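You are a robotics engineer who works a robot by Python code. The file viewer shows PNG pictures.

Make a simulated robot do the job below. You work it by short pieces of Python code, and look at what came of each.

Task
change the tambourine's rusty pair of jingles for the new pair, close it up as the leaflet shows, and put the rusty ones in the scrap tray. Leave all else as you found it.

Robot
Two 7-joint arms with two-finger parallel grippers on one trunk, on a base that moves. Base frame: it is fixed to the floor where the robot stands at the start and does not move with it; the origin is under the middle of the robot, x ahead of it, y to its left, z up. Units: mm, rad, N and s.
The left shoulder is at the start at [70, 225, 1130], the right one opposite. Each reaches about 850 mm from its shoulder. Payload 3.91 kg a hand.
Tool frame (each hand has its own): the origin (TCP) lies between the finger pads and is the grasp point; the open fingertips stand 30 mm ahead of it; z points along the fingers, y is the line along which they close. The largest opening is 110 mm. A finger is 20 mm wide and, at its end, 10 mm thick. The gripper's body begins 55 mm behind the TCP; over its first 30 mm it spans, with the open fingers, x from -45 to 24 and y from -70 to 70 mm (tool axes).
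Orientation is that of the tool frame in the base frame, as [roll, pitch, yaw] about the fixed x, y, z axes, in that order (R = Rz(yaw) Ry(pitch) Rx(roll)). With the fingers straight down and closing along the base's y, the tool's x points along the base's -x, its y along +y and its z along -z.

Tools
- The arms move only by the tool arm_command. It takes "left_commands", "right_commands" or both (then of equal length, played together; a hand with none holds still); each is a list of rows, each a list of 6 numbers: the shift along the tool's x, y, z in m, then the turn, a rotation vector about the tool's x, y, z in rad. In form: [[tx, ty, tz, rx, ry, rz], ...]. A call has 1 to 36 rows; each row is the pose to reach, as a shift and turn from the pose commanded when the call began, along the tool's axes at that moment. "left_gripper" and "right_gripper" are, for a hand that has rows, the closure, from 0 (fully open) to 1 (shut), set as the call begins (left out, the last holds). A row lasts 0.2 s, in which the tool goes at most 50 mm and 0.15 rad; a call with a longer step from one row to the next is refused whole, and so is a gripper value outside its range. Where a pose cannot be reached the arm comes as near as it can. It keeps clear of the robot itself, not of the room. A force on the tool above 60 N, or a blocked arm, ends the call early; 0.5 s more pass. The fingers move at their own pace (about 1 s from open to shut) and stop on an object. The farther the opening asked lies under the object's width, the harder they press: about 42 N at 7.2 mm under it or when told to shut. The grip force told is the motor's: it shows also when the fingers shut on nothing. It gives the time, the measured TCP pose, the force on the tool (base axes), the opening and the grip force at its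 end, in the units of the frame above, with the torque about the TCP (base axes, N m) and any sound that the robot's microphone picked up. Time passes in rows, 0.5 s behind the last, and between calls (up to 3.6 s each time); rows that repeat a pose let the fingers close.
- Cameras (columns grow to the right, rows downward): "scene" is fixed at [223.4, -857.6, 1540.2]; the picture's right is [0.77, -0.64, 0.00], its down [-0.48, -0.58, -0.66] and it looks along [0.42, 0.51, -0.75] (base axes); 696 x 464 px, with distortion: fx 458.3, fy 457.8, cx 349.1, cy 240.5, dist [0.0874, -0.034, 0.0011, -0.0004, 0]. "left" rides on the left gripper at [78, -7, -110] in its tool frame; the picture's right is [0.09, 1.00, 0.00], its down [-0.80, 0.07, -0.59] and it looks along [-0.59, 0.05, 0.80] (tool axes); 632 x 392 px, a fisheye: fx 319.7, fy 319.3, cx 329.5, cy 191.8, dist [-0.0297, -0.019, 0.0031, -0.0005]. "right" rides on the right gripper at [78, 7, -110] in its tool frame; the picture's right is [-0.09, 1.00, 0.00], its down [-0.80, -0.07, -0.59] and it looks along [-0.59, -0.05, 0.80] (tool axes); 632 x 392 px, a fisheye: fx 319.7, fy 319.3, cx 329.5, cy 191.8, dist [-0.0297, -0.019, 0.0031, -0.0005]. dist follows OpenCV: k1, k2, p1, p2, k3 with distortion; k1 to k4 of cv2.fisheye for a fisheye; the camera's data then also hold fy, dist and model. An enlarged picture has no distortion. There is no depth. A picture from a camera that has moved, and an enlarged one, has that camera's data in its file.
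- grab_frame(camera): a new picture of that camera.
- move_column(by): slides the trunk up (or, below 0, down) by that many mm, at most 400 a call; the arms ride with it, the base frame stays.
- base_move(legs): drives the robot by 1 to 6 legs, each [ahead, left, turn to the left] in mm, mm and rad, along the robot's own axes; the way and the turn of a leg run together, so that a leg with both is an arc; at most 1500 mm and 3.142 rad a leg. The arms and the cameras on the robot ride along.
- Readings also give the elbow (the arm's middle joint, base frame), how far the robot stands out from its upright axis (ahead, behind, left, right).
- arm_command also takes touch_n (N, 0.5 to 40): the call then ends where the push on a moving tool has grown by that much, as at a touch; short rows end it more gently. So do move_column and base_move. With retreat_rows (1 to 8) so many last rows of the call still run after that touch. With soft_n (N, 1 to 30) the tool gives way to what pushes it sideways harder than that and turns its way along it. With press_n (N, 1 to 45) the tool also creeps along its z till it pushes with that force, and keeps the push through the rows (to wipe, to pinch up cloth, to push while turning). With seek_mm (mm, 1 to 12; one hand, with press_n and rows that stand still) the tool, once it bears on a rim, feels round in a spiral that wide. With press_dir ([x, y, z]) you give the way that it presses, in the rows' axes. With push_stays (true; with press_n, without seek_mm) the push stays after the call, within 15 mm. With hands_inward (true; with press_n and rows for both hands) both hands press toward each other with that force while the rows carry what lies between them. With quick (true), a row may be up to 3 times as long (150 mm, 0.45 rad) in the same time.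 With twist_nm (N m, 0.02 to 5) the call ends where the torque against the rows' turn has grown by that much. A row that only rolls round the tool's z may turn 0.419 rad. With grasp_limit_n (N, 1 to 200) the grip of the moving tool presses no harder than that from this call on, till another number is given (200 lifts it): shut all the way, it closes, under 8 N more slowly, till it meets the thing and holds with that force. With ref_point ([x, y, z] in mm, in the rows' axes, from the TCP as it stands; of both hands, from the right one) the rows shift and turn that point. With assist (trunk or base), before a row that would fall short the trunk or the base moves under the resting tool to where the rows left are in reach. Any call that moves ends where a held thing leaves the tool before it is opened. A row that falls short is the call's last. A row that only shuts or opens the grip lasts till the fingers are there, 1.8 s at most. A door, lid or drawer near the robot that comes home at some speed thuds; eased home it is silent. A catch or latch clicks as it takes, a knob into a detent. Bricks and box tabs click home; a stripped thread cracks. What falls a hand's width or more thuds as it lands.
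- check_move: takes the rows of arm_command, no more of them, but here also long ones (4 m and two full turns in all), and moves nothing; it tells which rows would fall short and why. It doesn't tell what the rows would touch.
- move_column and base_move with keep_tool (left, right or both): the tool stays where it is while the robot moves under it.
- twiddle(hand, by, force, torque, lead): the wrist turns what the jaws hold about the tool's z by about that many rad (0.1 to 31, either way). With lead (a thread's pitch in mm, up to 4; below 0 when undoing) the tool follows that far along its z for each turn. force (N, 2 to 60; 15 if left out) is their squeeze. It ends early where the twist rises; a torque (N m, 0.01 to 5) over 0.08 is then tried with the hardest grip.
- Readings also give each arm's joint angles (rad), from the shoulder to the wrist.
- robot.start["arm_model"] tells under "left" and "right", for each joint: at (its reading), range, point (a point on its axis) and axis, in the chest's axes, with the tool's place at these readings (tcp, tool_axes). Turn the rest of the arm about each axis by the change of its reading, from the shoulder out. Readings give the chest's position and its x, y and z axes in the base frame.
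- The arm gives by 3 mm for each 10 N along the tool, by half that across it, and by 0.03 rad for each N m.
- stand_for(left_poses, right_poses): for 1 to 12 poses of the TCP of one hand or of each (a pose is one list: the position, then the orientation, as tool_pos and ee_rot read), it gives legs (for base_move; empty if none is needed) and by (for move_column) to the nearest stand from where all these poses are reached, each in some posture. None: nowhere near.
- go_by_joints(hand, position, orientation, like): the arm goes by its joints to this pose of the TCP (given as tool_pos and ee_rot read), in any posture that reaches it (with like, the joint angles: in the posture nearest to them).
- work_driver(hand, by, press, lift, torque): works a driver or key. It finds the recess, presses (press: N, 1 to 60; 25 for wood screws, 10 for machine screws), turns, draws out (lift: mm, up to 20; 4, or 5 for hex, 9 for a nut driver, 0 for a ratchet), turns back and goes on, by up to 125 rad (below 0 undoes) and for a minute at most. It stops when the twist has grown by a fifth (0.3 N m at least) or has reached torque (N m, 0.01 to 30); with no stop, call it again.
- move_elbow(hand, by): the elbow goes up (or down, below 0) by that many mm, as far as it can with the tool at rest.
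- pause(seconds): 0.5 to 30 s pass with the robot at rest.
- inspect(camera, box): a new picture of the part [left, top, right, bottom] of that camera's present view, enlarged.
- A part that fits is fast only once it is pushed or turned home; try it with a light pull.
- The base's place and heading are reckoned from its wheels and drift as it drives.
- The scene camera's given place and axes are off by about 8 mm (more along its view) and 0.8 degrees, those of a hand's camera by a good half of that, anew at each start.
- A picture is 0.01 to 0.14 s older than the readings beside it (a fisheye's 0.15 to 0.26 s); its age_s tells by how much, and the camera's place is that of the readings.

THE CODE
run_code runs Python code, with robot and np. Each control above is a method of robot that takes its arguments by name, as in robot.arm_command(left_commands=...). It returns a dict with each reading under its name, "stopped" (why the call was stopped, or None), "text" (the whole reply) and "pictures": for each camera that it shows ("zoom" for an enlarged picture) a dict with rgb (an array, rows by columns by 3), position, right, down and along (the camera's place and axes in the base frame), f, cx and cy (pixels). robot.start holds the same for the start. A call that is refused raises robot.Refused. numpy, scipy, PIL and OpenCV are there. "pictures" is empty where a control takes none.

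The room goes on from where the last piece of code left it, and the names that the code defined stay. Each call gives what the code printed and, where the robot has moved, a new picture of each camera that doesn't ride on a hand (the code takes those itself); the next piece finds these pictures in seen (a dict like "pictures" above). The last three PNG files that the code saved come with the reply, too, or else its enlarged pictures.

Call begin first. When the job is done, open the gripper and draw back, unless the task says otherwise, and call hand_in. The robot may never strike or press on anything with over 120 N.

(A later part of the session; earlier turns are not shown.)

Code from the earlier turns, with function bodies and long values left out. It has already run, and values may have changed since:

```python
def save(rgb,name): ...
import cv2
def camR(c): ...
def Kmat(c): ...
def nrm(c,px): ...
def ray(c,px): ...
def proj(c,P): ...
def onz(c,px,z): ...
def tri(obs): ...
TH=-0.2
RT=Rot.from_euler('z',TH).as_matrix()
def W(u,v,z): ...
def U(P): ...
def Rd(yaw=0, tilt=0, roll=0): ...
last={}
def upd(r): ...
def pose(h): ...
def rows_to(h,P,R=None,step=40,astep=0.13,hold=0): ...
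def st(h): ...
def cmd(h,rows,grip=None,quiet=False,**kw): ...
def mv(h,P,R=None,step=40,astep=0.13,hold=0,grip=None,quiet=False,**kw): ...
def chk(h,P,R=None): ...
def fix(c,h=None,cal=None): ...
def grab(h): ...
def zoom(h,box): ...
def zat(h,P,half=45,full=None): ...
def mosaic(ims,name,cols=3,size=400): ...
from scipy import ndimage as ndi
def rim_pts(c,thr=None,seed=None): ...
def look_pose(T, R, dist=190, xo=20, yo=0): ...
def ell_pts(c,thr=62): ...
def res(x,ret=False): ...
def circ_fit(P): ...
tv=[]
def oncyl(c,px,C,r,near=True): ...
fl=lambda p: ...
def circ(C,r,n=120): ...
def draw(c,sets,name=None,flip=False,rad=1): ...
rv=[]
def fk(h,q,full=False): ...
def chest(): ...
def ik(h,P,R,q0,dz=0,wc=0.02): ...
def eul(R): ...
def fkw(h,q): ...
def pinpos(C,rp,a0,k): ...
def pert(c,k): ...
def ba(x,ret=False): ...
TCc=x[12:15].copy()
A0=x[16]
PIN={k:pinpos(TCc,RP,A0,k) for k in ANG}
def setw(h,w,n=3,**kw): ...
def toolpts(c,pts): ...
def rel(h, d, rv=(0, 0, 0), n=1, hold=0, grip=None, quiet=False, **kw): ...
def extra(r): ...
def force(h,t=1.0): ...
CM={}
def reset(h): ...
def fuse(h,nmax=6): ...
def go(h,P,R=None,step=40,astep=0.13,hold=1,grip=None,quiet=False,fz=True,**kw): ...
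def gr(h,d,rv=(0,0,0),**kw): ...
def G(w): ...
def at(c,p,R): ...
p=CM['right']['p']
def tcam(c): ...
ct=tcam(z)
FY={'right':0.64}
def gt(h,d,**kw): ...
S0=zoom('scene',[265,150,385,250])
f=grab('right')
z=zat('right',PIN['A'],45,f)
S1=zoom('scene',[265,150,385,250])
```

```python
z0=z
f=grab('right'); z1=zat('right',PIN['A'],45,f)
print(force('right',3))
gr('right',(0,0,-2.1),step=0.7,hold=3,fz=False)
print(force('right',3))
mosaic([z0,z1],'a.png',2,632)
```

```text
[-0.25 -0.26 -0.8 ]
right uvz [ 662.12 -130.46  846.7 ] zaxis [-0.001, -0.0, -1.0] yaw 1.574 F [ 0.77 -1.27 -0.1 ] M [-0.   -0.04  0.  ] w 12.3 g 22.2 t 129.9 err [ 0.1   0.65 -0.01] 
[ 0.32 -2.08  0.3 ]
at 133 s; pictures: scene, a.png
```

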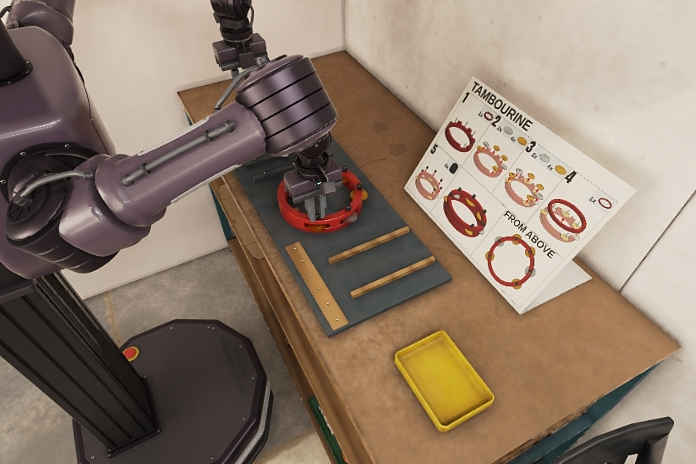

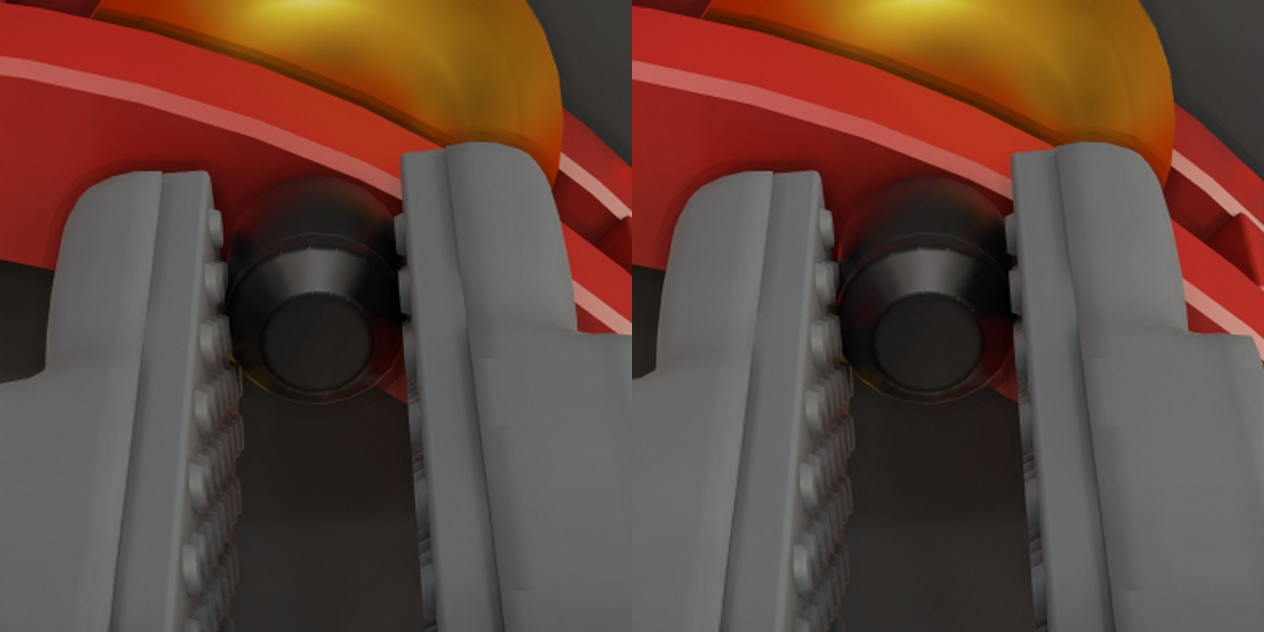

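```python
def pol(r,deg,z): a=np.radians(deg)+A0+TH; return np.array([TCc[0]+r*np.cos(a),TCc[1]+r*np.sin(a),z])
HR=Rd(np.radians(96-180)+A0)
print(chk('left',pol(68,96,880),HR))
go('left',pol(100,96,930),HR,grip=0,hold=2)
go('left',pol(68,96,868),HR,hold=3)
f=grab('left'); z=zat('left',pol(68,96,814),130,f)
S_=[[x_,s_*y_,868-814] for s_ in(-1,1) for x_ in (-8,8) for y_ in (55,65)]
draw(z,[toolpts(z,S_),circ([*TCc[:2],814],101),circ([*TCc[:2],814],84)],'a.png',rad=1.5)
ct=tcam(z); save(z['rgb'],'b.png')
```

```text
every row is in reach
left uvz [698.46  49.14 928.6 ] zaxis [-0.0, -0.001, -1.0] yaw -1.478 F [-0.51 -0.51  0.3 ] M [ 0.    0.   -0.02] w 109.6 g 0.0 t 134.6 err [-0.42  0.9  -0.7 ] 
left uvz [703.47  13.83 866.2 ] zaxis [-0.001, -0.002, -1.0] yaw -1.480 F [-0.37 -0.18 -0.1 ] M [-0.04  0.03  0.  ] w 109.6 g 0.1 t 136.0 err [ 0.81 -1.09 -1.2 ]
at 136 s; pictures: scene, a.png, b.png
```

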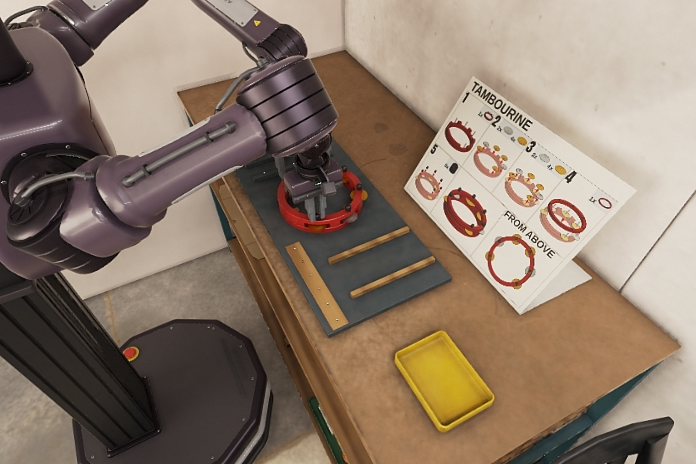

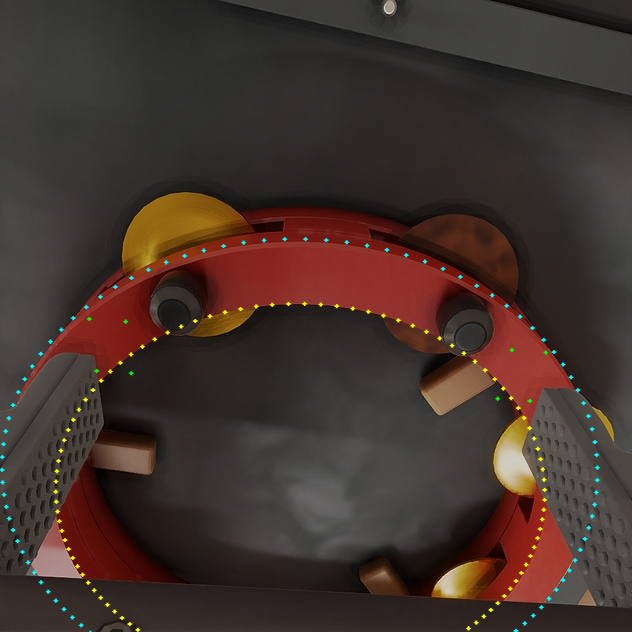

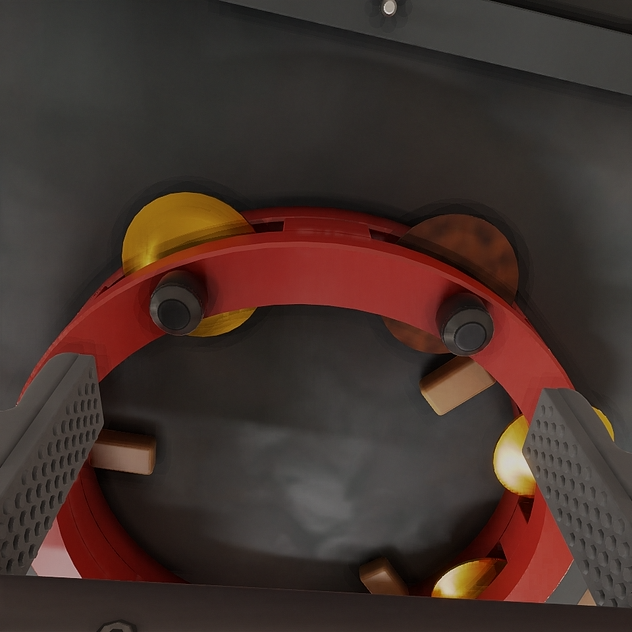

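```python
go('left',pol(68,96,850),step=10,hold=1)
go('left',pol(68,96,838),step=1,touch_n=2.5,hold=0)
print(force('left'))
r=cmd('left',[[0]*6]*10,press_n=30,push_stays=True)
print(force('left'),st('left'),'\n',st('right'))
```

```text
left uvz [704.04  15.58 849.7 ] zaxis [-0.001, -0.002, -1.0] yaw -1.480 F [0.08 0.12 0.3 ] M [ 0.03 -0.01 -0.02] w 109.6 g 0.1 t 136.9 err [ 1.33  0.08 -0.22] 
left uvz [703.47  14.85 845.1 ] zaxis [-0.001, -0.002, -1.0] yaw -1.480 F [-0.92  0.02  1.1 ] M [0.01 0.03 0.  ] w 109.6 g 0.1 t 139.1 err [ 0.94 -0.63 -0.03] STOP:stopped in row 8 (left hand): the force on the tool changed by as much
[-0.49 -0.61  0.7 ]
left uvz [703.59  14.78 845.  ] zaxis [-0.001, -0.001, -1.0] yaw -1.480 F [-4.64  4.77 32.2 ] M [ 0.14  0.35 -0.14] w 109.8 g 0.1 t 142.3  
[-4.68  4.46 30.8 ] left uvz [703.59  14.78 845.  ] zaxis [-0.001, -0.001, -1.0] yaw -1.480 F [-4.68  4.46 30.8 ] M [ 0.08  0.27 -0.06] w 109.8 g 0.0 t 143.3 
 right uvz [ 661.67 -130.75  846.7 ] zaxis [0.004, 0.002, -1.0] yaw 1.575 F [ 1.96 -1.13 -0.1 ] M [ 0.   -0.07  0.04] w 12.3 g 22.8 t 143.3
at 143 s; pictures: scene
```

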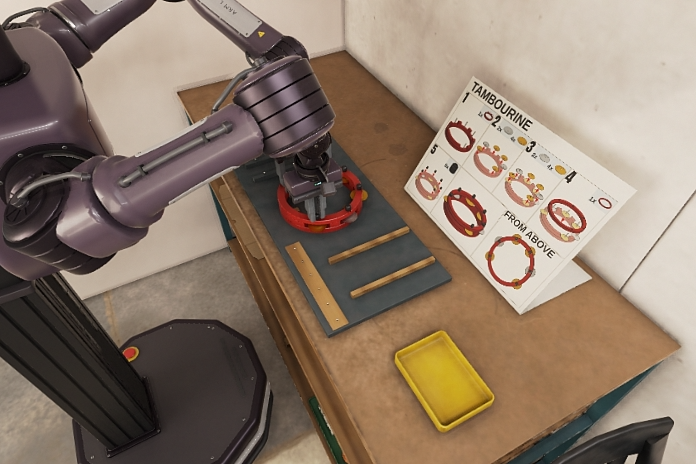

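```python
ims=[]
for k in range(7):
    r=gr('right',(0,0,0.7),hold=3,fz=False,grasp_limit_n=35); print('    L',U(last['left_ft_force']),U(last['left_moment']),U(last['left_tool_pos']))
    if k in(0,3,6): ims.append(zat('right',PIN['A'],45))
mosaic(ims,'a.png',3,420)
```

```text
right uvz [ 662.15 -130.14  847.2 ] zaxis [0.008, 0.002, -1.0] yaw 1.575 F [ 4.33  1.8  -0.7 ] M [ 0.06 -0.07  0.  ] w 12.6 g 42.3 t 144.2 err [ 0.14  0.96 -0.21] 
    L [-4.91  4.62 30.9 ] [ 0.11  0.26 -0.07] [703.59  14.78 845.  ]
right uvz [ 662.06 -130.16  847.2 ] zaxis [0.008, 0.002, -1.0] yaw 1.575 F [ 3.43  0.7  -3.  ] M [ 0.03 -0.11  0.03] w 12.6 g 42.1 t 145.1 err [ 0.04  0.94 -0.91] 
    L [-5.01  4.09 32.2 ] [ 0.11  0.25 -0.04] [703.59  14.78 845.  ]
right uvz [ 662.17 -130.24  847.2 ] zaxis [0.007, 0.003, -1.0] yaw 1.575 F [ 2.61  1.24 -2.6 ] M [ 0.06 -0.07  0.01] w 12.6 g 42.3 t 146.0 err [ 0.16  0.86 -1.61] 
    L [-5.19  4.46 30.8 ] [ 0.11  0.18 -0.07] [703.59  14.78 845.  ]
right uvz [ 661.96 -130.18  849.9 ] zaxis [0.005, 0.002, -1.0] yaw 1.575 F [ 1.61 -0.39  0.3 ] M [0.02 0.02 0.01] w 12.6 g 41.9 t 147.7 err [-0.06  0.92  0.39] heard: pop
    L [-4.85  3.81 30.3 ] [ 0.16  0.29 -0.11] [703.61  14.68 845.  ]
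right uvz [ 661.82 -131.54  850.2 ] zaxis [0.007, 0.002, -1.0] yaw 1.575 F [ 0.9   0.59 -0.7 ] M [ 0.03 -0.    0.  ] w 12.6 g 42.2 t 148.5 err [-0.19 -0.43 -0.01] 
    L [-4.32  3.71 29.7 ] [ 0.1   0.28 -0.07] [703.61  14.68 845.  ]
right uvz [ 663.57 -131.59  851.5 ] zaxis [0.005, 0.002, -1.0] yaw 1.575 F [-0.06  0.29  0.1 ] M [0.03 0.01 0.03] w 12.6 g 41.5 t 149.4 err [ 1.55 -0.49  0.59] 
    L [-3.96  5.42 29.9 ] [ 0.12  0.28 -0.06] [703.71  14.7  845.  ]
right uvz [ 663.43 -131.42  851.7 ] zaxis [0.005, 0.002, -1.0] yaw 1.575 F [ 0.51  1.02 -0.4 ] M [ 0.03 -0.03 -0.01] w 12.6 g 42.5 t 150.3 err [ 1.41 -0.31  0.09] 
    L [-3.32  3.31 29.6 ] [ 0.11  0.23 -0.07] [703.71  14.7  845.  ]
at 150 s; pictures: scene, a.png
```

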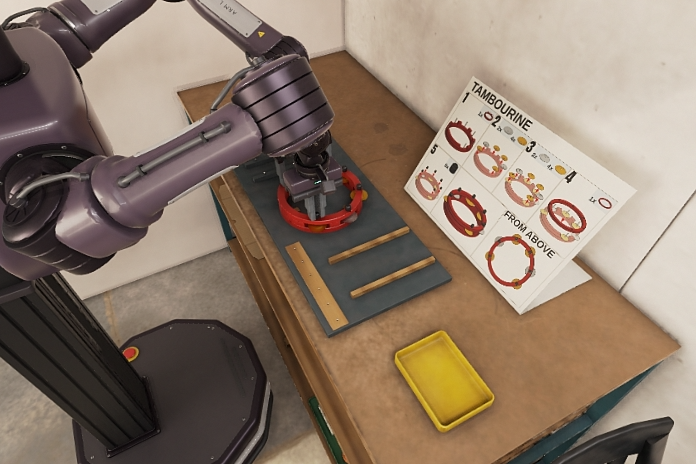

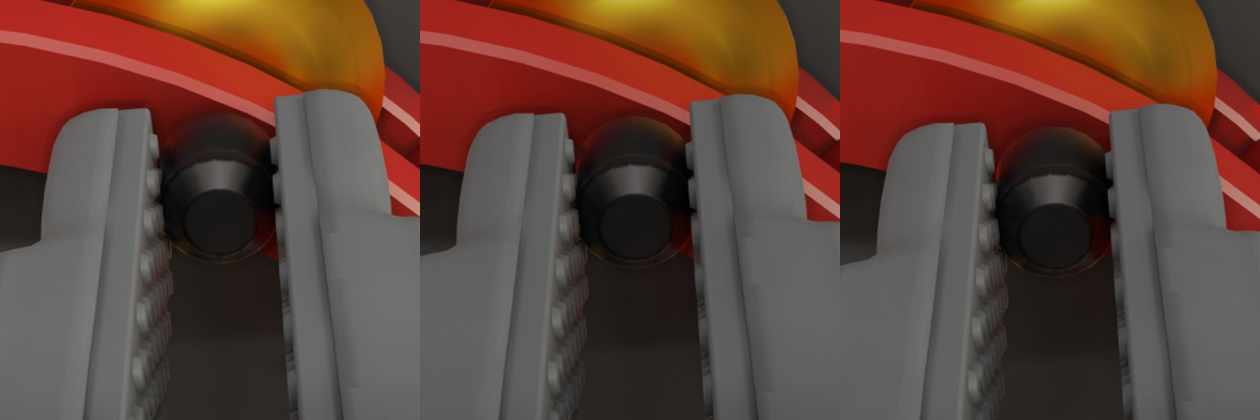

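```python
gr('right',(0,0,12),step=2,hold=1,fz=False)
gr('right',(0,0,18),step=6,hold=3)
f=grab('right'); z=zat('right',PIN['A']-[0,0,8],35,f); save(z['rgb'],'a.png'); zpA=z
S1=zoom('scene',[290,190,350,240]); save(S1['rgb'],'b.png')
```

```text
right uvz [ 662.31 -129.4   863.6 ] zaxis [0.005, 0.002, -1.0] yaw 1.575 F [ 0.71  0.04 -0.6 ] M [ 0.03  0.01 -0.01] w 12.6 g 42.4 t 152.1 err [ 0.29  1.71 -0.01] 
right uvz [ 661.41 -130.5   881.8 ] zaxis [0.005, 0.002, -1.0] yaw 1.575 F [0.71 0.04 0.1 ] M [0.01 0.03 0.  ] w 12.6 g 42.0 t 153.3 err [-0.51  0.5   0.16]
at 153 s; pictures: scene, a.png, b.png
```

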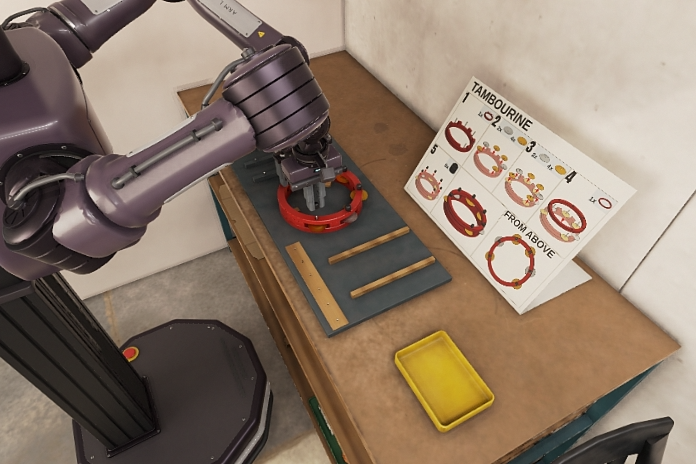

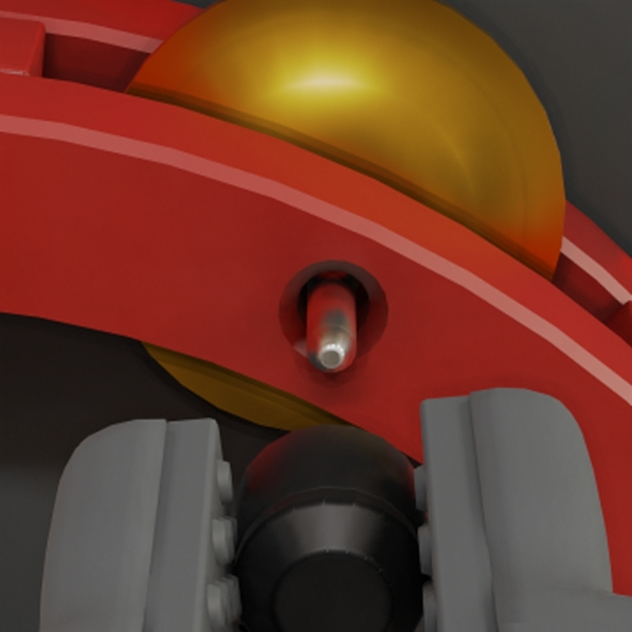

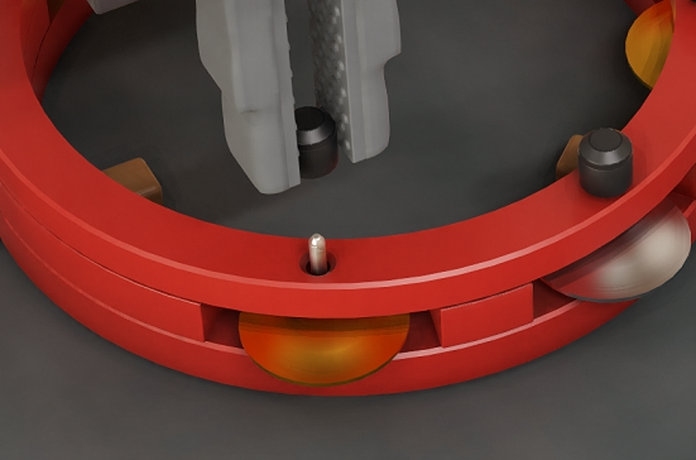

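```python
z0=fix(rv[0][1]); SP=[onz(z0,p,787) for p in [(613,226),(500,237),(390,247),(281,257),(175,266),(70,275)]]
print([U(p) for p in SP])
go('right',W(615,-230,880),Rd(1.57),hold=1)
go('right',SP[2]+RT@[0,0,65],Rd(1.57),hold=3)
f=grab('right'); z=zat('right',SP[2]+RT@[0,-20,0],75,f); save(z['rgb'],'a.png'); save(f['rgb'],'b.png'); zs1=z
draw(z,[np.array(SP)],'a.png')
```

```text
[array([ 590.89, -161.96,  787.  ]), array([ 590.77, -201.67,  787.  ]), array([ 590.39, -241.17,  787.  ]), array([ 590.04, -281.1 ,  787.  ]), array([ 589.43, -320.66,  787.  ]), array([ 588.85, -360.58,  787.  ])]
right uvz [ 616.28 -228.52  880.7 ] zaxis [-0.003, 0.002, -1.0] yaw 1.569 F [-0.31 -0.47 -0.5 ] M [-0.04 -0.02  0.01] w 12.6 g 42.4 t 155.4 err [0.86 0.99 0.47] 
right uvz [ 591.41 -239.17  852.7 ] zaxis [-0.003, 0.002, -1.0] yaw 1.569 F [ 0.14  0.84 -0.5 ] M [-0.01 -0.   -0.03] w 12.6 g 41.8 t 156.2 err [0.76 1.5  0.53]
at 156 s; pictures: scene, b.png, a.png
```

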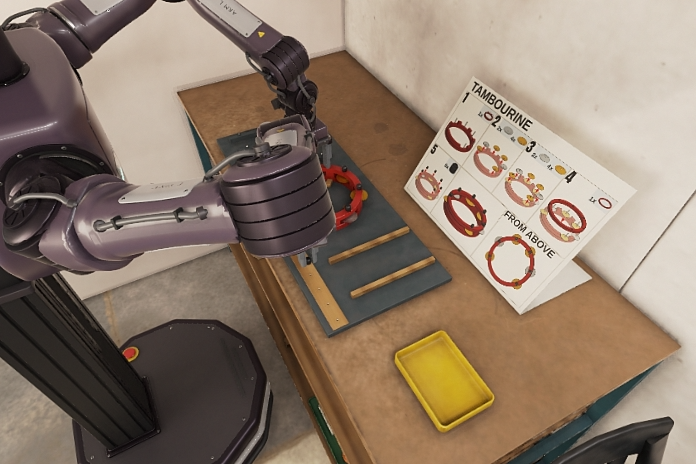

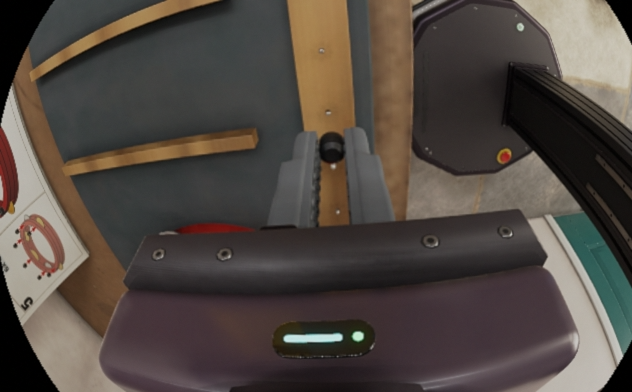

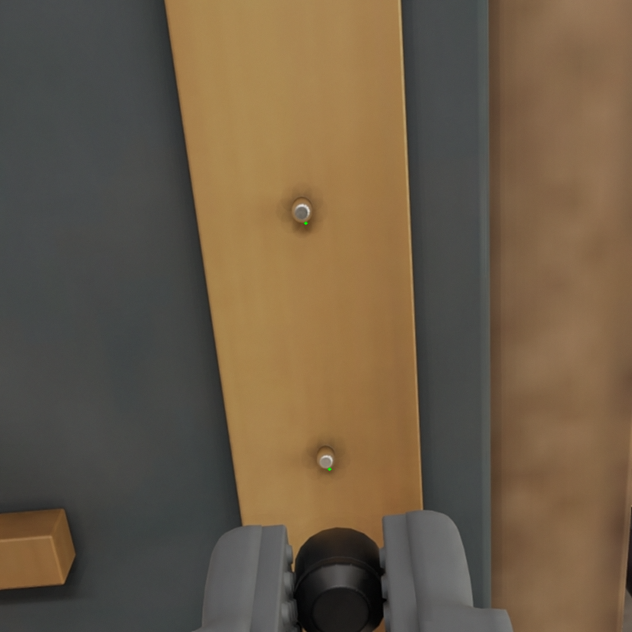

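```python
def cmcam(c): h=c['hand']; return fix(at(c,CM[h]['p'],CM[h]['R']))
c1=cmcam(zs1); cf=cmcam(f)
for obs in ([(z0,(390,247)),(c1,(325,461))],[(z0,(281,257)),(c1,(301,212))],[(z0,(500,237)),(cf,(333,166))],[(z0,(613,226)),(cf,(338,212))]):
    P,e=tri(obs); print(U(P),e)
HB=[290,115,370,195]
zh=zoom('right',HB); save(zh['rgb'],'a.png')
```

```text
[ 592.67 -240.45  779.19] [0.11, 0.11]
[ 592.33 -281.81  778.94] [0.19, 0.19]
[ 593.28 -199.4   778.04] [0.26, 0.26]
[ 592.78 -159.31  781.27] [0.15, 0.15]
at 156 s; pictures: a.png
```

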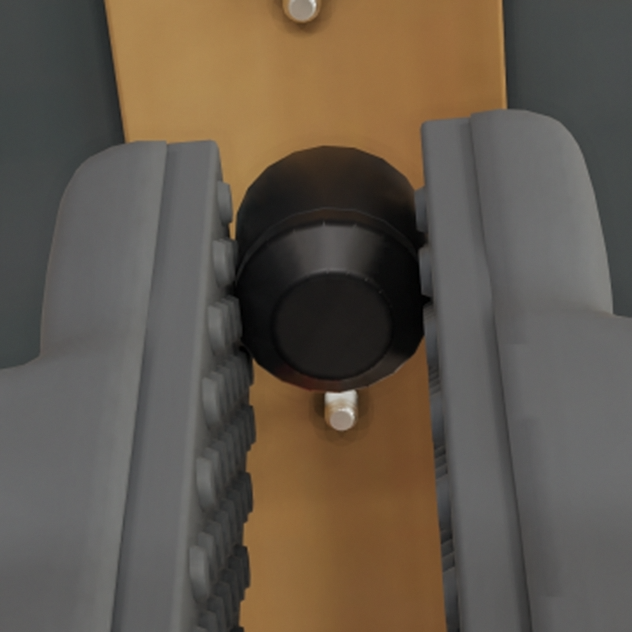

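```python
ct=tcam(zh); print(onz(ct,(333,324),19.6),onz(ct,(327,147),33.3),onz(ct,(237,235),33.3),onz(ct,(418,220),33.3))
go('right',W(592.7,-260,825),hold=1)
go('right',W(592.7,-260,800),step=1,touch_n=2,hold=0)
print(force('right'),st('right'),U(CM['right']['p']))
f=grab('right'); z=zoom('right',[270,20,390,140]); save(z['rgb'],'a.png'); zt=z
S1=zoom('scene',[280,245,350,305]); save(S1['rgb'],'b.png')
```

```text
[-0.07  0.7  19.6 ] [ 6.12  0.88 33.3 ] [-0.16 -6.18 33.3 ] [-0.18  6.82 33.3 ]
right uvz [ 592.68 -261.06  827.1 ] zaxis [-0.001, 0.002, -1.0] yaw 1.569 F [-0.27 -0.67  0.2 ] M [-0.02 -0.02 -0.02] w 12.6 g 42.2 t 157.0 err [-0.02 -0.85  1.68] 
right uvz [ 592.4  -259.17  808.5 ] zaxis [-0.003, 0.002, -1.0] yaw 1.569 F [ 0.65 -0.68 -0.3 ] M [-0.01  0.03  0.  ] w 12.6 g 42.1 t 161.1 err [-0.3   0.9   0.01] STOP:stopped in row 18 (right hand): the force on the tool changed by as mu
[-0.15 -0.75  0.6 ] right uvz [ 592.4  -259.17  808.6 ] zaxis [-0.003, 0.002, -1.0] yaw 1.569 F [-0.15 -0.75  0.6 ] M [ 0.01 -0.03  0.04] w 12.6 g 42.3 t 162.1 [ 592.7  -260.07  808.49]
at 162 s; pictures: scene, a.png, b.png
```

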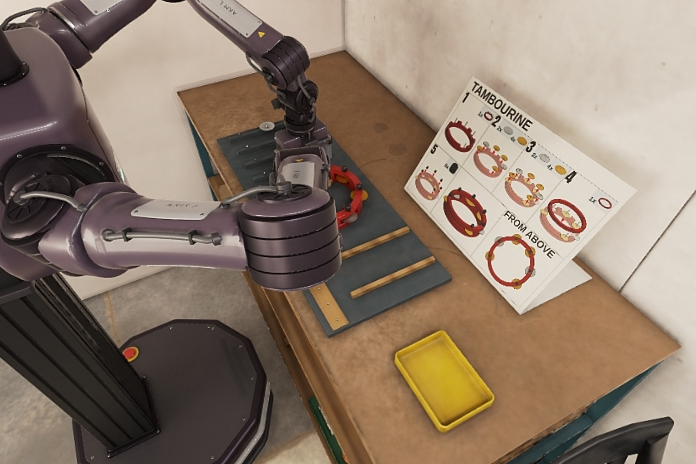

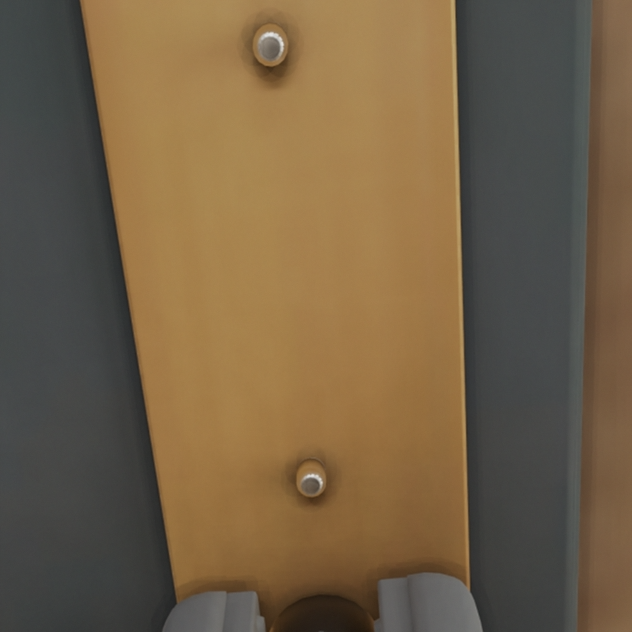

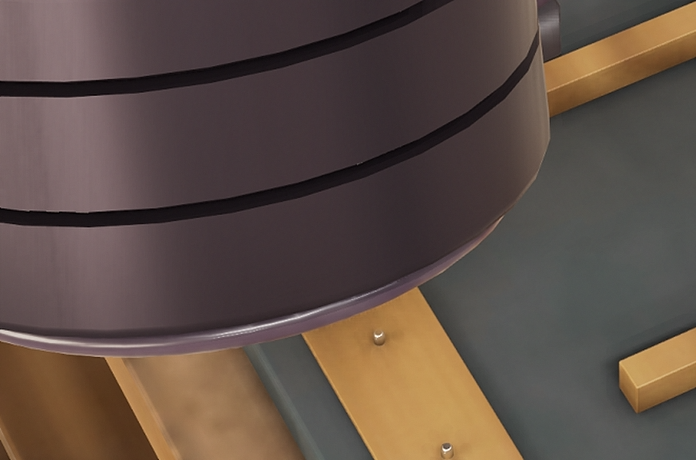

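```python
ct=tcam(zt); a=onz(ct,(311,485),29.3); b=onz(ct,(270,47),29.3); print(a,b,np.linalg.norm(a-b))
c1=cmcam(zt); Pa=onz(c1,(311,485),779.2); Pb=onz(c1,(270,47),779.2); print(U(Pa),U(Pb))
SPn=[W(592.6+0.25*(2-k),-240.4-41.0*(k-2),779.2) for k in range(6)]
def tipfind(z,P,rad=45,sat=70):
    px=proj(cmcam(z),P); hsv=cv2.cvtColor(cv2.GaussianBlur(z['rgb'],(0,0),1),cv2.COLOR_RGB2HSV)
    yy,xx=np.mgrid[:hsv.shape[0],:hsv.shape[1]]
    m=(hsv[...,1]<sat)&(hsv[...,2]>85)&(np.hypot(xx-px[0],yy-px[1])<rad)
    m=ndi.binary_opening(ndi.binary_fill_holes(m),iterations=2)
    dt=ndi.distance_transform_edt(m); w=dt>=dt.max()*0.8
    return np.array([xx[w].mean(),yy[w].mean()]),dt.max()
print(tipfind(zt,Pa),tipfind(zt,Pb))
CAPT=np.array([-0.1,0.7,33.3])
gr('right',(0,0,9),hold=0,quiet=True)
c=CM['right']; go('right',Pa+[0,0,4]-c['R']@(CAPT+[11,0,0]),hold=3)
z=zoom('right',HB); px,d=tipfind(z,Pa); print(px,d,U(onz(cmcam(z),px,779.2)))
draw(z,[onz(fix(z),px,779.2)],'a.png')
```

```text
[21.29  1.11 29.3 ] [62.93  1.44 29.3 ] 41.64162761054027
[ 591.54 -281.35  779.2 ] [ 591.15 -322.98  779.2 ]
(array([312.  , 479.61]), np.float64(6.324555320336759)) (array([270.71,  45.18]), np.float64(12.806248474865697))
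right uvz [ 592.66 -270.04  818.2 ] zaxis [-0.002, 0.001, -1.0] yaw 1.567 F [ 0.14  0.84 -1.9 ] M [ 0.    0.   -0.01] w 12.6 g 41.8 t 163.5 err [0.31 0.37 1.41] 
[322.   44.8] 5.830951894845301 [ 591.22 -282.21  779.2 ]
at 164 s; pictures: scene, a.png
```

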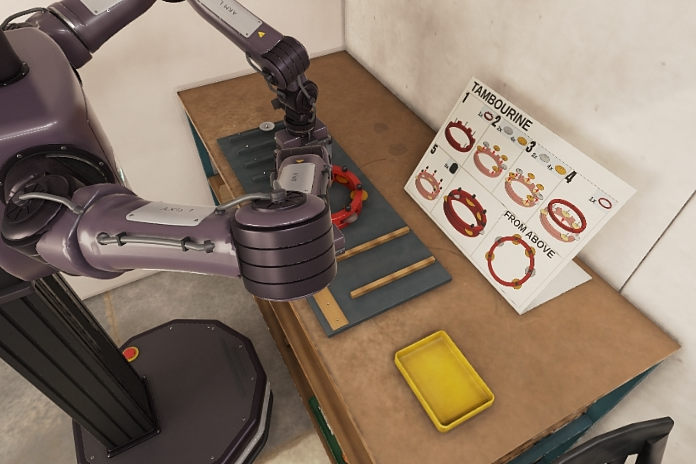

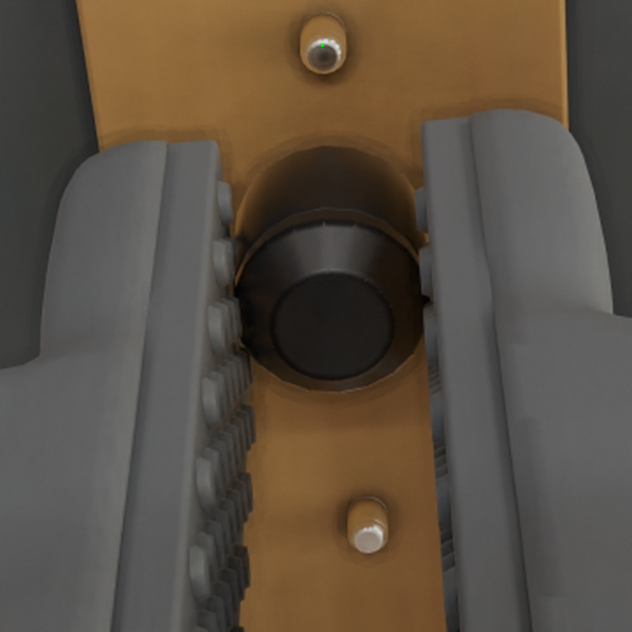

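```python
Pa=onz(cmcam(z),(323,56),779.2); print(U(Pa), U(onz(cmcam(z),(369,538),779.2)))
c=CM['right']; go('right',Pa+[0,0,3]-c['R']@CAPT,hold=2)
gr('right',(0,0,-10),step=0.7,touch_n=2,hold=0)
print(force('right'),U(CM['right']['p']))
```

```text
[ 591.23 -281.37  779.2 ] [ 591.52 -239.55  779.2 ]
right uvz [ 591.2  -280.95  815.2 ] zaxis [0.002, 0.003, -1.0] yaw 1.569 F [-0.39 -0.59 -0.7 ] M [-0.05  0.02 -0.01] w 12.6 g 42.4 t 164.2 err [-0.64  0.47 -0.25] 
right uvz [ 590.48 -282.42  808.3 ] zaxis [0.002, 0.003, -1.0] yaw 1.569 F [ 0.64  1.35 -0.1 ] M [ 0.05 -0.03  0.  ] w 12.6 g 42.0 t 167.5 err [-1.36 -1.01  0.  ] STOP:stopped in row 14 (right hand): the force on the tool changed by as mu
[ 1.33  2.   -0.1 ] [ 591.84 -281.41  808.3 ]
at 168 s; pictures: scene
```

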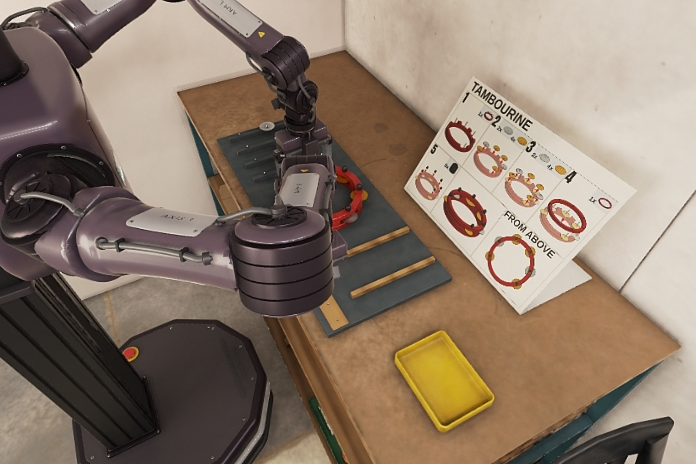

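```python
PARK={'A':(CM['right']['p'].copy(),CM['right']['R'].copy())}
gt('right',(0,0,0),grip=G(30),hold=4)
gr('right',(0,0,25),step=8,hold=2)
z1=zoom('right',[280,60,380,160])
gr('right',(0,0,45),hold=0,quiet=True)
go('right',PIN['B']+[0,0,45],Rd(1.57),hold=1,quiet=True)
go('right',PIN['B']+[0,0,34],Rd(1.57),hold=3)
z=zoom('right',[280,70,380,170]); 
mosaic([z1,z],'a.png',2,632); print(st('left'))
```

```text
right uvz [ 590.28 -282.97  808.4 ] zaxis [0.002, 0.005, -1.0] yaw 1.569 F [ 0.   -0.51  0.9 ] M [-0.    0.02  0.01] w 30.0 g 0.1 t 169.8 err [-1.3  -1.3   0.08] 
right uvz [ 592.14 -281.57  833.8 ] zaxis [0.002, 0.005, -1.0] yaw 1.566 F [-0.32  0.55  0.4 ] M [ 0.04 -0.02  0.01] w 30.0 g 0.1 t 171.1 err [0.47 0.08 0.4 ] 
right uvz [ 736.86 -138.27  861.8 ] zaxis [-0.001, -0.002, -1.0] yaw 1.575 F [-0.24  0.16 -0.2 ] M [-0.    0.01 -0.03] w 30.0 g 0.1 t 174.6 err [0.71 1.3  0.22] 
left uvz [703.77  13.89 844.2 ] zaxis [0.003, -0.002, -1.0] yaw -1.479 F [-4.34  2.79 29.9 ] M [ 0.03  0.22 -0.07] w 109.8 g 0.0 t 174.6
at 175 s; pictures: scene, a.png
```

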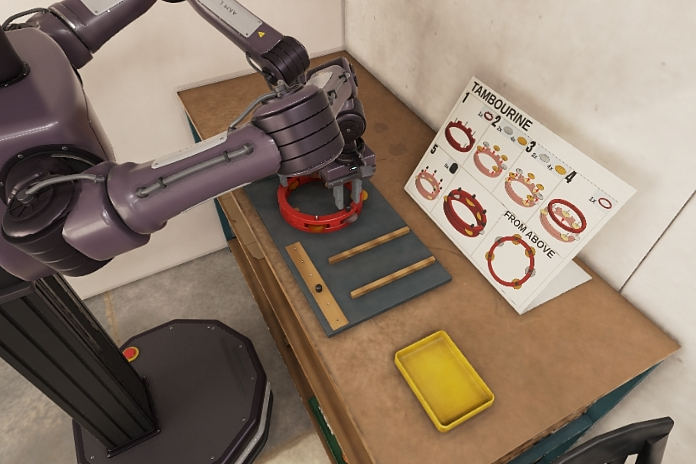

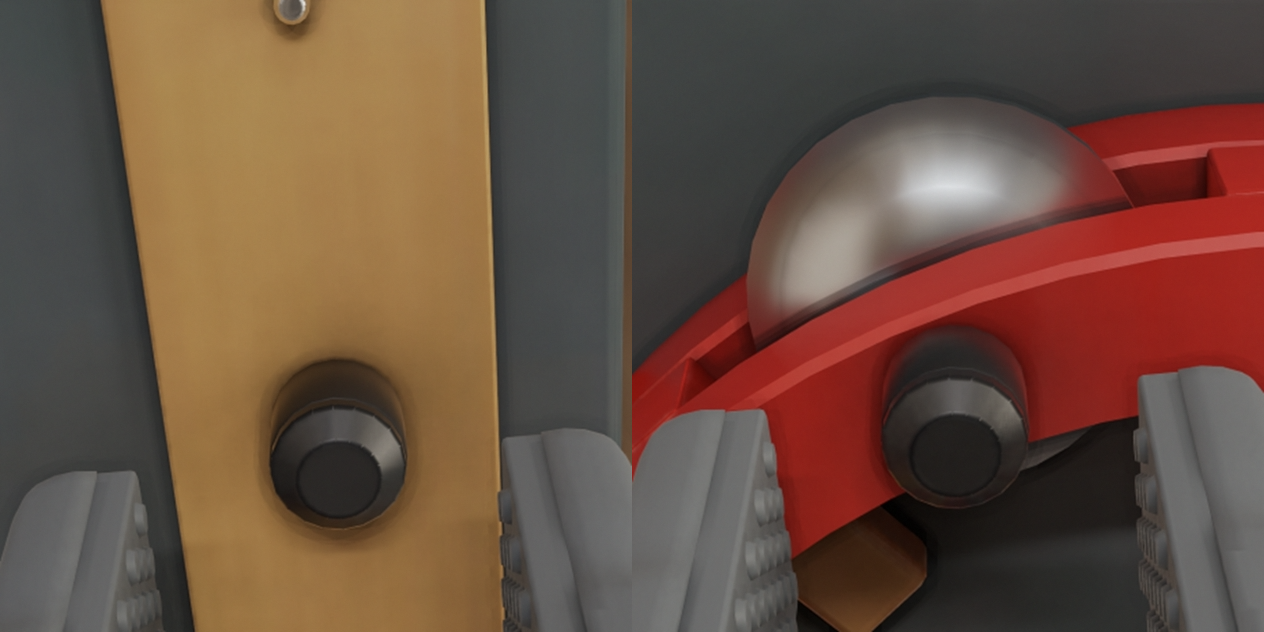

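```python
def samp(g,px): return ndi.map_coordinates(g,[px[...,1],px[...,0]],order=1,mode='nearest')
def capfind(z,cam,P0,rng=4.0,r0=3.95):
    g=np.log(cv2.GaussianBlur(z['rgb'].astype(np.float32).mean(2),(0,0),1.2)+8)
    t=np.linspace(0,2*np.pi,48,endpoint=False); e=np.c_[np.cos(t),np.sin(t),0*t]
    best=np.array(P0,float)
    for rg,stp in((rng,0.2),(0.3,0.05)):
        a=np.arange(-rg,rg+1e-6,stp); off=np.stack(np.meshgrid(a,a,[0.],indexing='ij'),-1).reshape(-1,3); C=best+off
        I=[samp(g,proj(cam,(C[:,None]+e*r).reshape(-1,3))).reshape(len(C),-1) for r in(r0-0.5,r0,r0+0.5)]
        sc=np.clip(np.minimum(I[0],I[2])-I[1],-0.1,0.2).mean(1); k=sc.argmax(); best=C[k]
    return best,float(sc[k])
for r0 in (3.7,3.8,3.9,4.0,4.1):
    P,sc=capfind(z,cmcam(z),PIN['B'],r0=r0); print(r0,U(P),sc,capfind(zh,tcam(zh),[0,0,19.6],r0=r0))
print(U(onz(cmcam(z),(956-632,455),827.5)))
```

```text
3.7 [ 736.17 -140.04  827.51] 0.07417062669992447 (array([-0.5 ,  0.15, 19.6 ]), 0.054942842572927475)
3.8 [ 736.02 -140.07  827.51] 0.10696667432785034 (array([-0.45,  0.3 , 19.6 ]), 0.0698937177658081)
3.9 [ 735.95 -140.19  827.51] 0.12317463755607605 (array([-0.4 ,  0.45, 19.6 ]), 0.09256299585103989)
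4.0 [ 735.97 -140.29  827.51] 0.11698474735021591 (array([-0.35,  0.5 , 19.6 ]), 0.09401462227106094)
4.1 [ 735.94 -140.4   827.51] 0.0747704729437828 (array([-0.2,  0.6, 19.6]), 0.07198085635900497)
[ 735.81 -140.39  827.5 ]
at 175 s; pictures: none, as the robot has not moved
```

```python
def zP(h,P,half=45):
    f0=dict(F0[h]); px=proj(fix(at(f0,CM[h]['p'],CM[h]['R'])),P)
    x=np.clip(px[0],half,632-half); y=np.clip(px[1],half,392-half)
    return zoom(h,[x-half,y-half,x+half,y+half])
F0={'left':tv[0][0],'right':rv[0][0]}
def edgefind(z,cam,P0,rings,rng=3.0,dl=0.2):
    im=cv2.GaussianBlur(z['rgb'].astype(np.float32),(0,0),1.0)
    t=np.linspace(0,2*np.pi,40,endpoint=False); e=np.c_[np.cos(t),np.sin(t),0*t]; best=np.array(P0,float)
    for rg,stp in((rng,0.15),(0.2,0.05)):
        a=np.arange(-rg,rg+1e-6,stp); C=best+np.stack(np.meshgrid(a,a,[0.],indexing='ij'),-1).reshape(-1,3); sc=0
        for r,dz in rings:
            I=[np.stack([samp(im[...,ch],px) for ch in range(3)],-1).reshape(len(C),-1,3) for px in (proj(cam,(C[:,None]+e*(r+s*dl)+[0,0,dz]).reshape(-1,3)) for s in(-1,1))]
            sc=sc+np.sqrt(np.linalg.norm(I[0]-I[1],axis=-1)).mean(1)
        k=sc.argmax(); best=C[k]
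    return best,float(sc[k])
SPR=[(1.0,0),(1.6,-0.7)]
def grip_cap(h,P0,R,ztcp):
    go(h,[P0[0],P0[1],ztcp+15],R,grip=G(30),hold=3,quiet=True)
    z=zP(h,P0); P,sc=capfind(z,cmcam(z),P0); print('cap at',U(P),round(sc,3))
    assert sc>0.06
    t=P-R@np.array([0,FY[h],0]); go(h,[t[0],t[1],ztcp+4],step=5,hold=0,quiet=True)
    r=go(h,[t[0],t[1],ztcp],step=2,hold=2,touch_n=3,quiet=True); assert not r['stopped']
    z=zP(h,P); Pt,sc=capfind(z,tcam(z),[0,0,ztcp-P0[2]]); d=Pt[:2]-[0,FY[h]]; print('offset',d,round(sc,3))
    assert sc>0.05
    if np.linalg.norm(d)>0.4: gt(h,(d[0],d[1],0),hold=1,quiet=True)
    gt(h,(0,0,0),grip=1,grasp_limit_n=28,hold=6,fz=False)
    assert 11<last[h+'_width']<14
    return P
def pull_cap(h):
    for k in range(8):
        r=gr(h,(0,0,0.8),hold=2,fz=False,quiet=True); Fz=last[h+'_ft_force'][2]; print(' ',round(Fz,1),end='')
        if 'pop' in r['text']: break
        assert Fz>-10
    else: raise Exception('no pop')
    gr(h,(0,0,11),step=2,hold=0,fz=False,quiet=True); gr(h,(0,0,22),step=8,hold=1)
def held_cap(h,zt=19.6):
    z=zoom(h,HB); Pt,sc=capfind(z,tcam(z),[0,0,zt]); print('held',Pt,round(sc,3)); return np.array([Pt[0],Pt[1],zt+13.7])
def aim(h,P0,CT,R,rings,back=11,up=4):
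    go(h,P0+[0,0,up]-R@(CT+[back,0,0]),R,step=15,hold=3,quiet=True)
    z=zoom(h,[290,100,370,180]); P,sc=edgefind(z,cmcam(z),P0,rings); print('pin',U(P),round(sc,2))
    zz=dict(z); zz.update(at(z,CM[h]['p'],CM[h]['R']))
    return P,draw(zz,[circ(P+[0,0,dz],r,16) for r,dz in rings],rad=0.8)
R=Rd(1.57)
PB=grip_cap('right',PIN['B'],R,847.1)
pull_cap('right')
CT=held_cap('right')
SPn=[W(591.3+0.3*(3-k),-281.4-41.6*(k-3),779.2) for k in range(6)]
go('right',SPn[4]+[0,0,95],hold=0,quiet=True)
P,im=aim('right',SPn[4],CT,R,SPR); save(im,'a.png')
```

```text
cap at [ 735.35 -139.24  827.51] 0.132
offset [-0.4  -1.29] 0.091
right uvz [ 736.33 -138.68  848.  ] zaxis [-0.003, -0.0, -1.0] yaw 1.577 F [-2.92 -0.18  1.7 ] M [ 0.03  0.07 -0.03] w 12.4 g 25.2 t 180.7 err [-0.83  0.15  0.68] 
  -1.2  -2.6  -5.7right uvz [ 738.09 -138.83  850.9 ] zaxis [-0.001, -0.0, -1.0] yaw 1.577 F [-0.65  0.68  1.2 ] M [0.02 0.05 0.04] w 12.4 g 24.8 t 183.5 err [ 0.94 -0.01  0.38] heard: pop
  1.2right uvz [ 736.59 -139.95  882.4 ] zaxis [-0.001, -0.002, -1.0] yaw 1.577 F [-0.21 -0.45 -0.8 ] M [-0.01  0.02  0.04] w 12.4 g 25.4 t 186.8 err [-0.48 -0.94 -0.93] 
held [ 0.3  0.5 19.6] 0.1
pin [ 591.42 -321.79  779.2 ] 17.09
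at 191 s; pictures: scene, a.png
```

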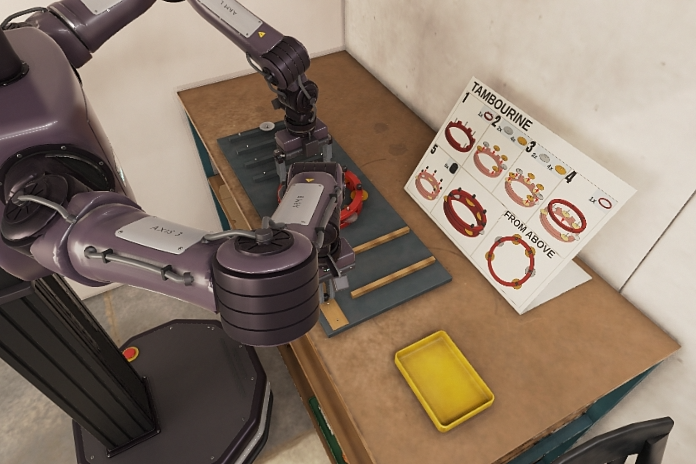

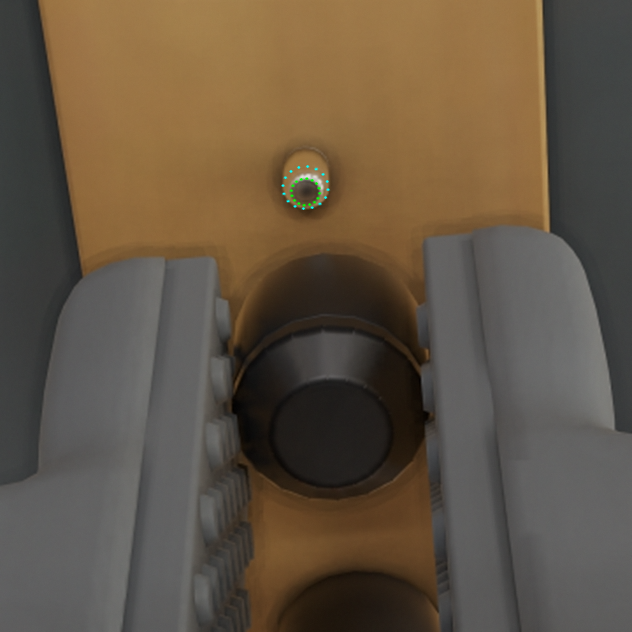

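```python
def park(h,P,CT,R,key):
    go(h,P+[0,0,3]-R@CT,R,hold=2,quiet=True)
    r=gr(h,(0,0,-10),step=0.7,touch_n=2,hold=0)
    zb=(CM[h]['p']+R@CT)[2]; print('cap bottom',round(zb,1),force(h,0.5))
    assert r['stopped'] and zb<776.6
    PARK[key]=(CM[h]['p'].copy(),CM[h]['R'].copy(),P.copy())
    gt(h,(0,0,0),grip=G(30),hold=4,quiet=True)
    gr(h,(0,0,25),step=8,hold=0,quiet=True); gr(h,(0,0,45),hold=0,quiet=True)
park('right',P,CT,R,'B')
go('right',PIN['C']+RT@[0,-40,50],Rd(1.7),hold=1)
print(chk('right',PIN['C']+[0,0,19.6],Rd(1.7)))
S1=zoom('scene',[260,90,420,250]); save(S1['rgb'],'a.png')
```

```text
right uvz [ 592.56 -322.4   809.3 ] zaxis [-0.003, -0.002, -1.0] yaw 1.566 F [ 0.41 -0.02  0.8 ] M [-0.01 -0.02 -0.02] w 12.4 g 25.3 t 194.2 err [ 0.81 -0.99  0.  ] STOP:stopped in row 12 (right hand): the force on the tool changed by as mu
cap bottom 776.0 [-0.76 -0.26 -0.5 ]
right uvz [ 791.22 -129.08  878.4 ] zaxis [-0.005, -0.001, -1.0] yaw 1.701 F [-0.8  -0.06 -0.1 ] M [-0.05 -0.03  0.03] w 30.5 g 0.1 t 200.6 err [-0.57  1.03  0.59] 
every row is in reach
at 201 s; pictures: scene, a.png
```

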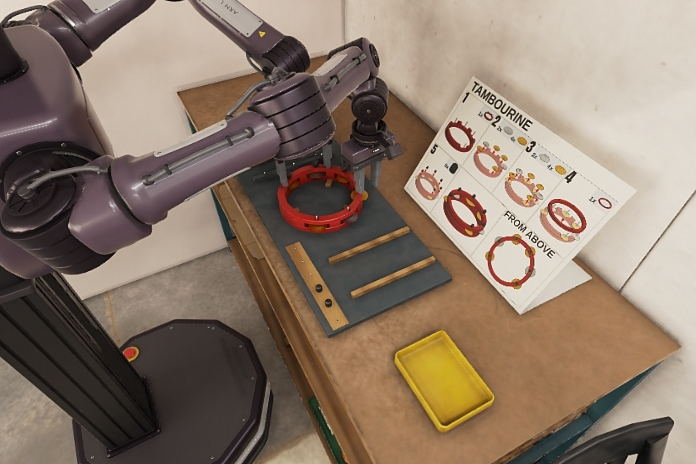

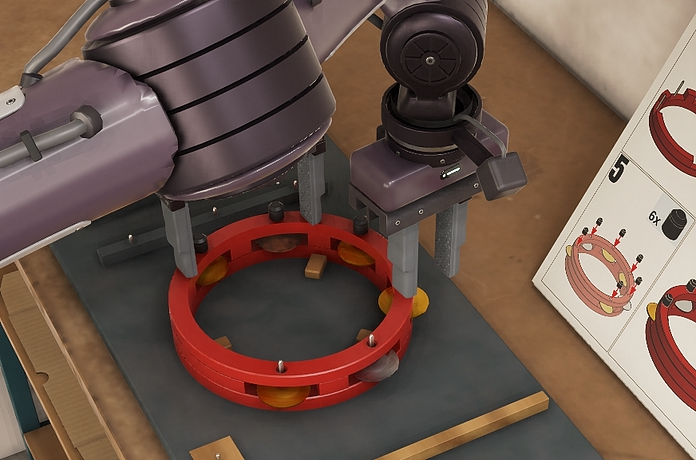

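```python
R=Rd(1.7)
r=go('right',PIN['C']+[0,0,36],R,step=5,touch_n=3,hold=0); assert not r['stopped']
PC=grip_cap('right',PIN['C'],R,847.1); print(st('left'))
pull_cap('right')
CT=held_cap('right')
gr('right',(0,-60,0),hold=0,quiet=True)
R=Rd(1.57)
go('right',SPn[5]+[0,0,95],R,hold=0,quiet=True)
P,im=aim('right',SPn[5]+RT@[0,1.5,0],CT,R,SPR); save(im,'a.png')
```

```text
right uvz [790.65 -91.04 863.7 ] zaxis [-0.005, -0.001, -1.0] yaw 1.701 F [-0.65 -0.34 -0.2 ] M [-0.02  0.03 -0.02] w 30.5 g 0.0 t 203.7 err [-1.07 -0.3   0.14] 
cap at [792.03 -88.14 827.51] 0.146
offset [0.7  0.01] 0.112
right uvz [792.23 -89.29 846.3 ] zaxis [0.006, -0.008, -1.0] yaw 1.702 F [-0.55 -1.34 -0.2 ] M [ 0.03 -0.05  0.02] w 12.2 g 21.9 t 209.7 err [-0.83 -0.42 -0.36] 
left uvz [704.24  13.58 844.2 ] zaxis [0.003, -0.002, -1.0] yaw -1.479 F [-2.65  2.01 29.8 ] M [ 0.04  0.32 -0.05] w 109.8 g 0.1 t 209.7
  -1.9  -5.0  -5.6right uvz [793.51 -89.54 849.8 ] zaxis [0.005, -0.005, -1.0] yaw 1.704 F [ 0.59 -0.39  0.2 ] M [-0.    0.05  0.02] w 12.2 g 22.4 t 212.7 err [ 0.45 -0.67 -0.06] heard: pop
  0.2right uvz [793.48 -88.93 884.  ] zaxis [0.005, -0.005, -1.0] yaw 1.704 F [-0.18  0.37 -0.1 ] M [ 0.03 -0.    0.02] w 12.2 g 22.3 t 215.1 err [ 0.36 -0.05  0.95] 
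held [-0.35  0.45 19.6 ] 0.113
pin [ 590.78 -362.73  779.2 ] 16.97
at 220 s; pictures: scene, a.png
```

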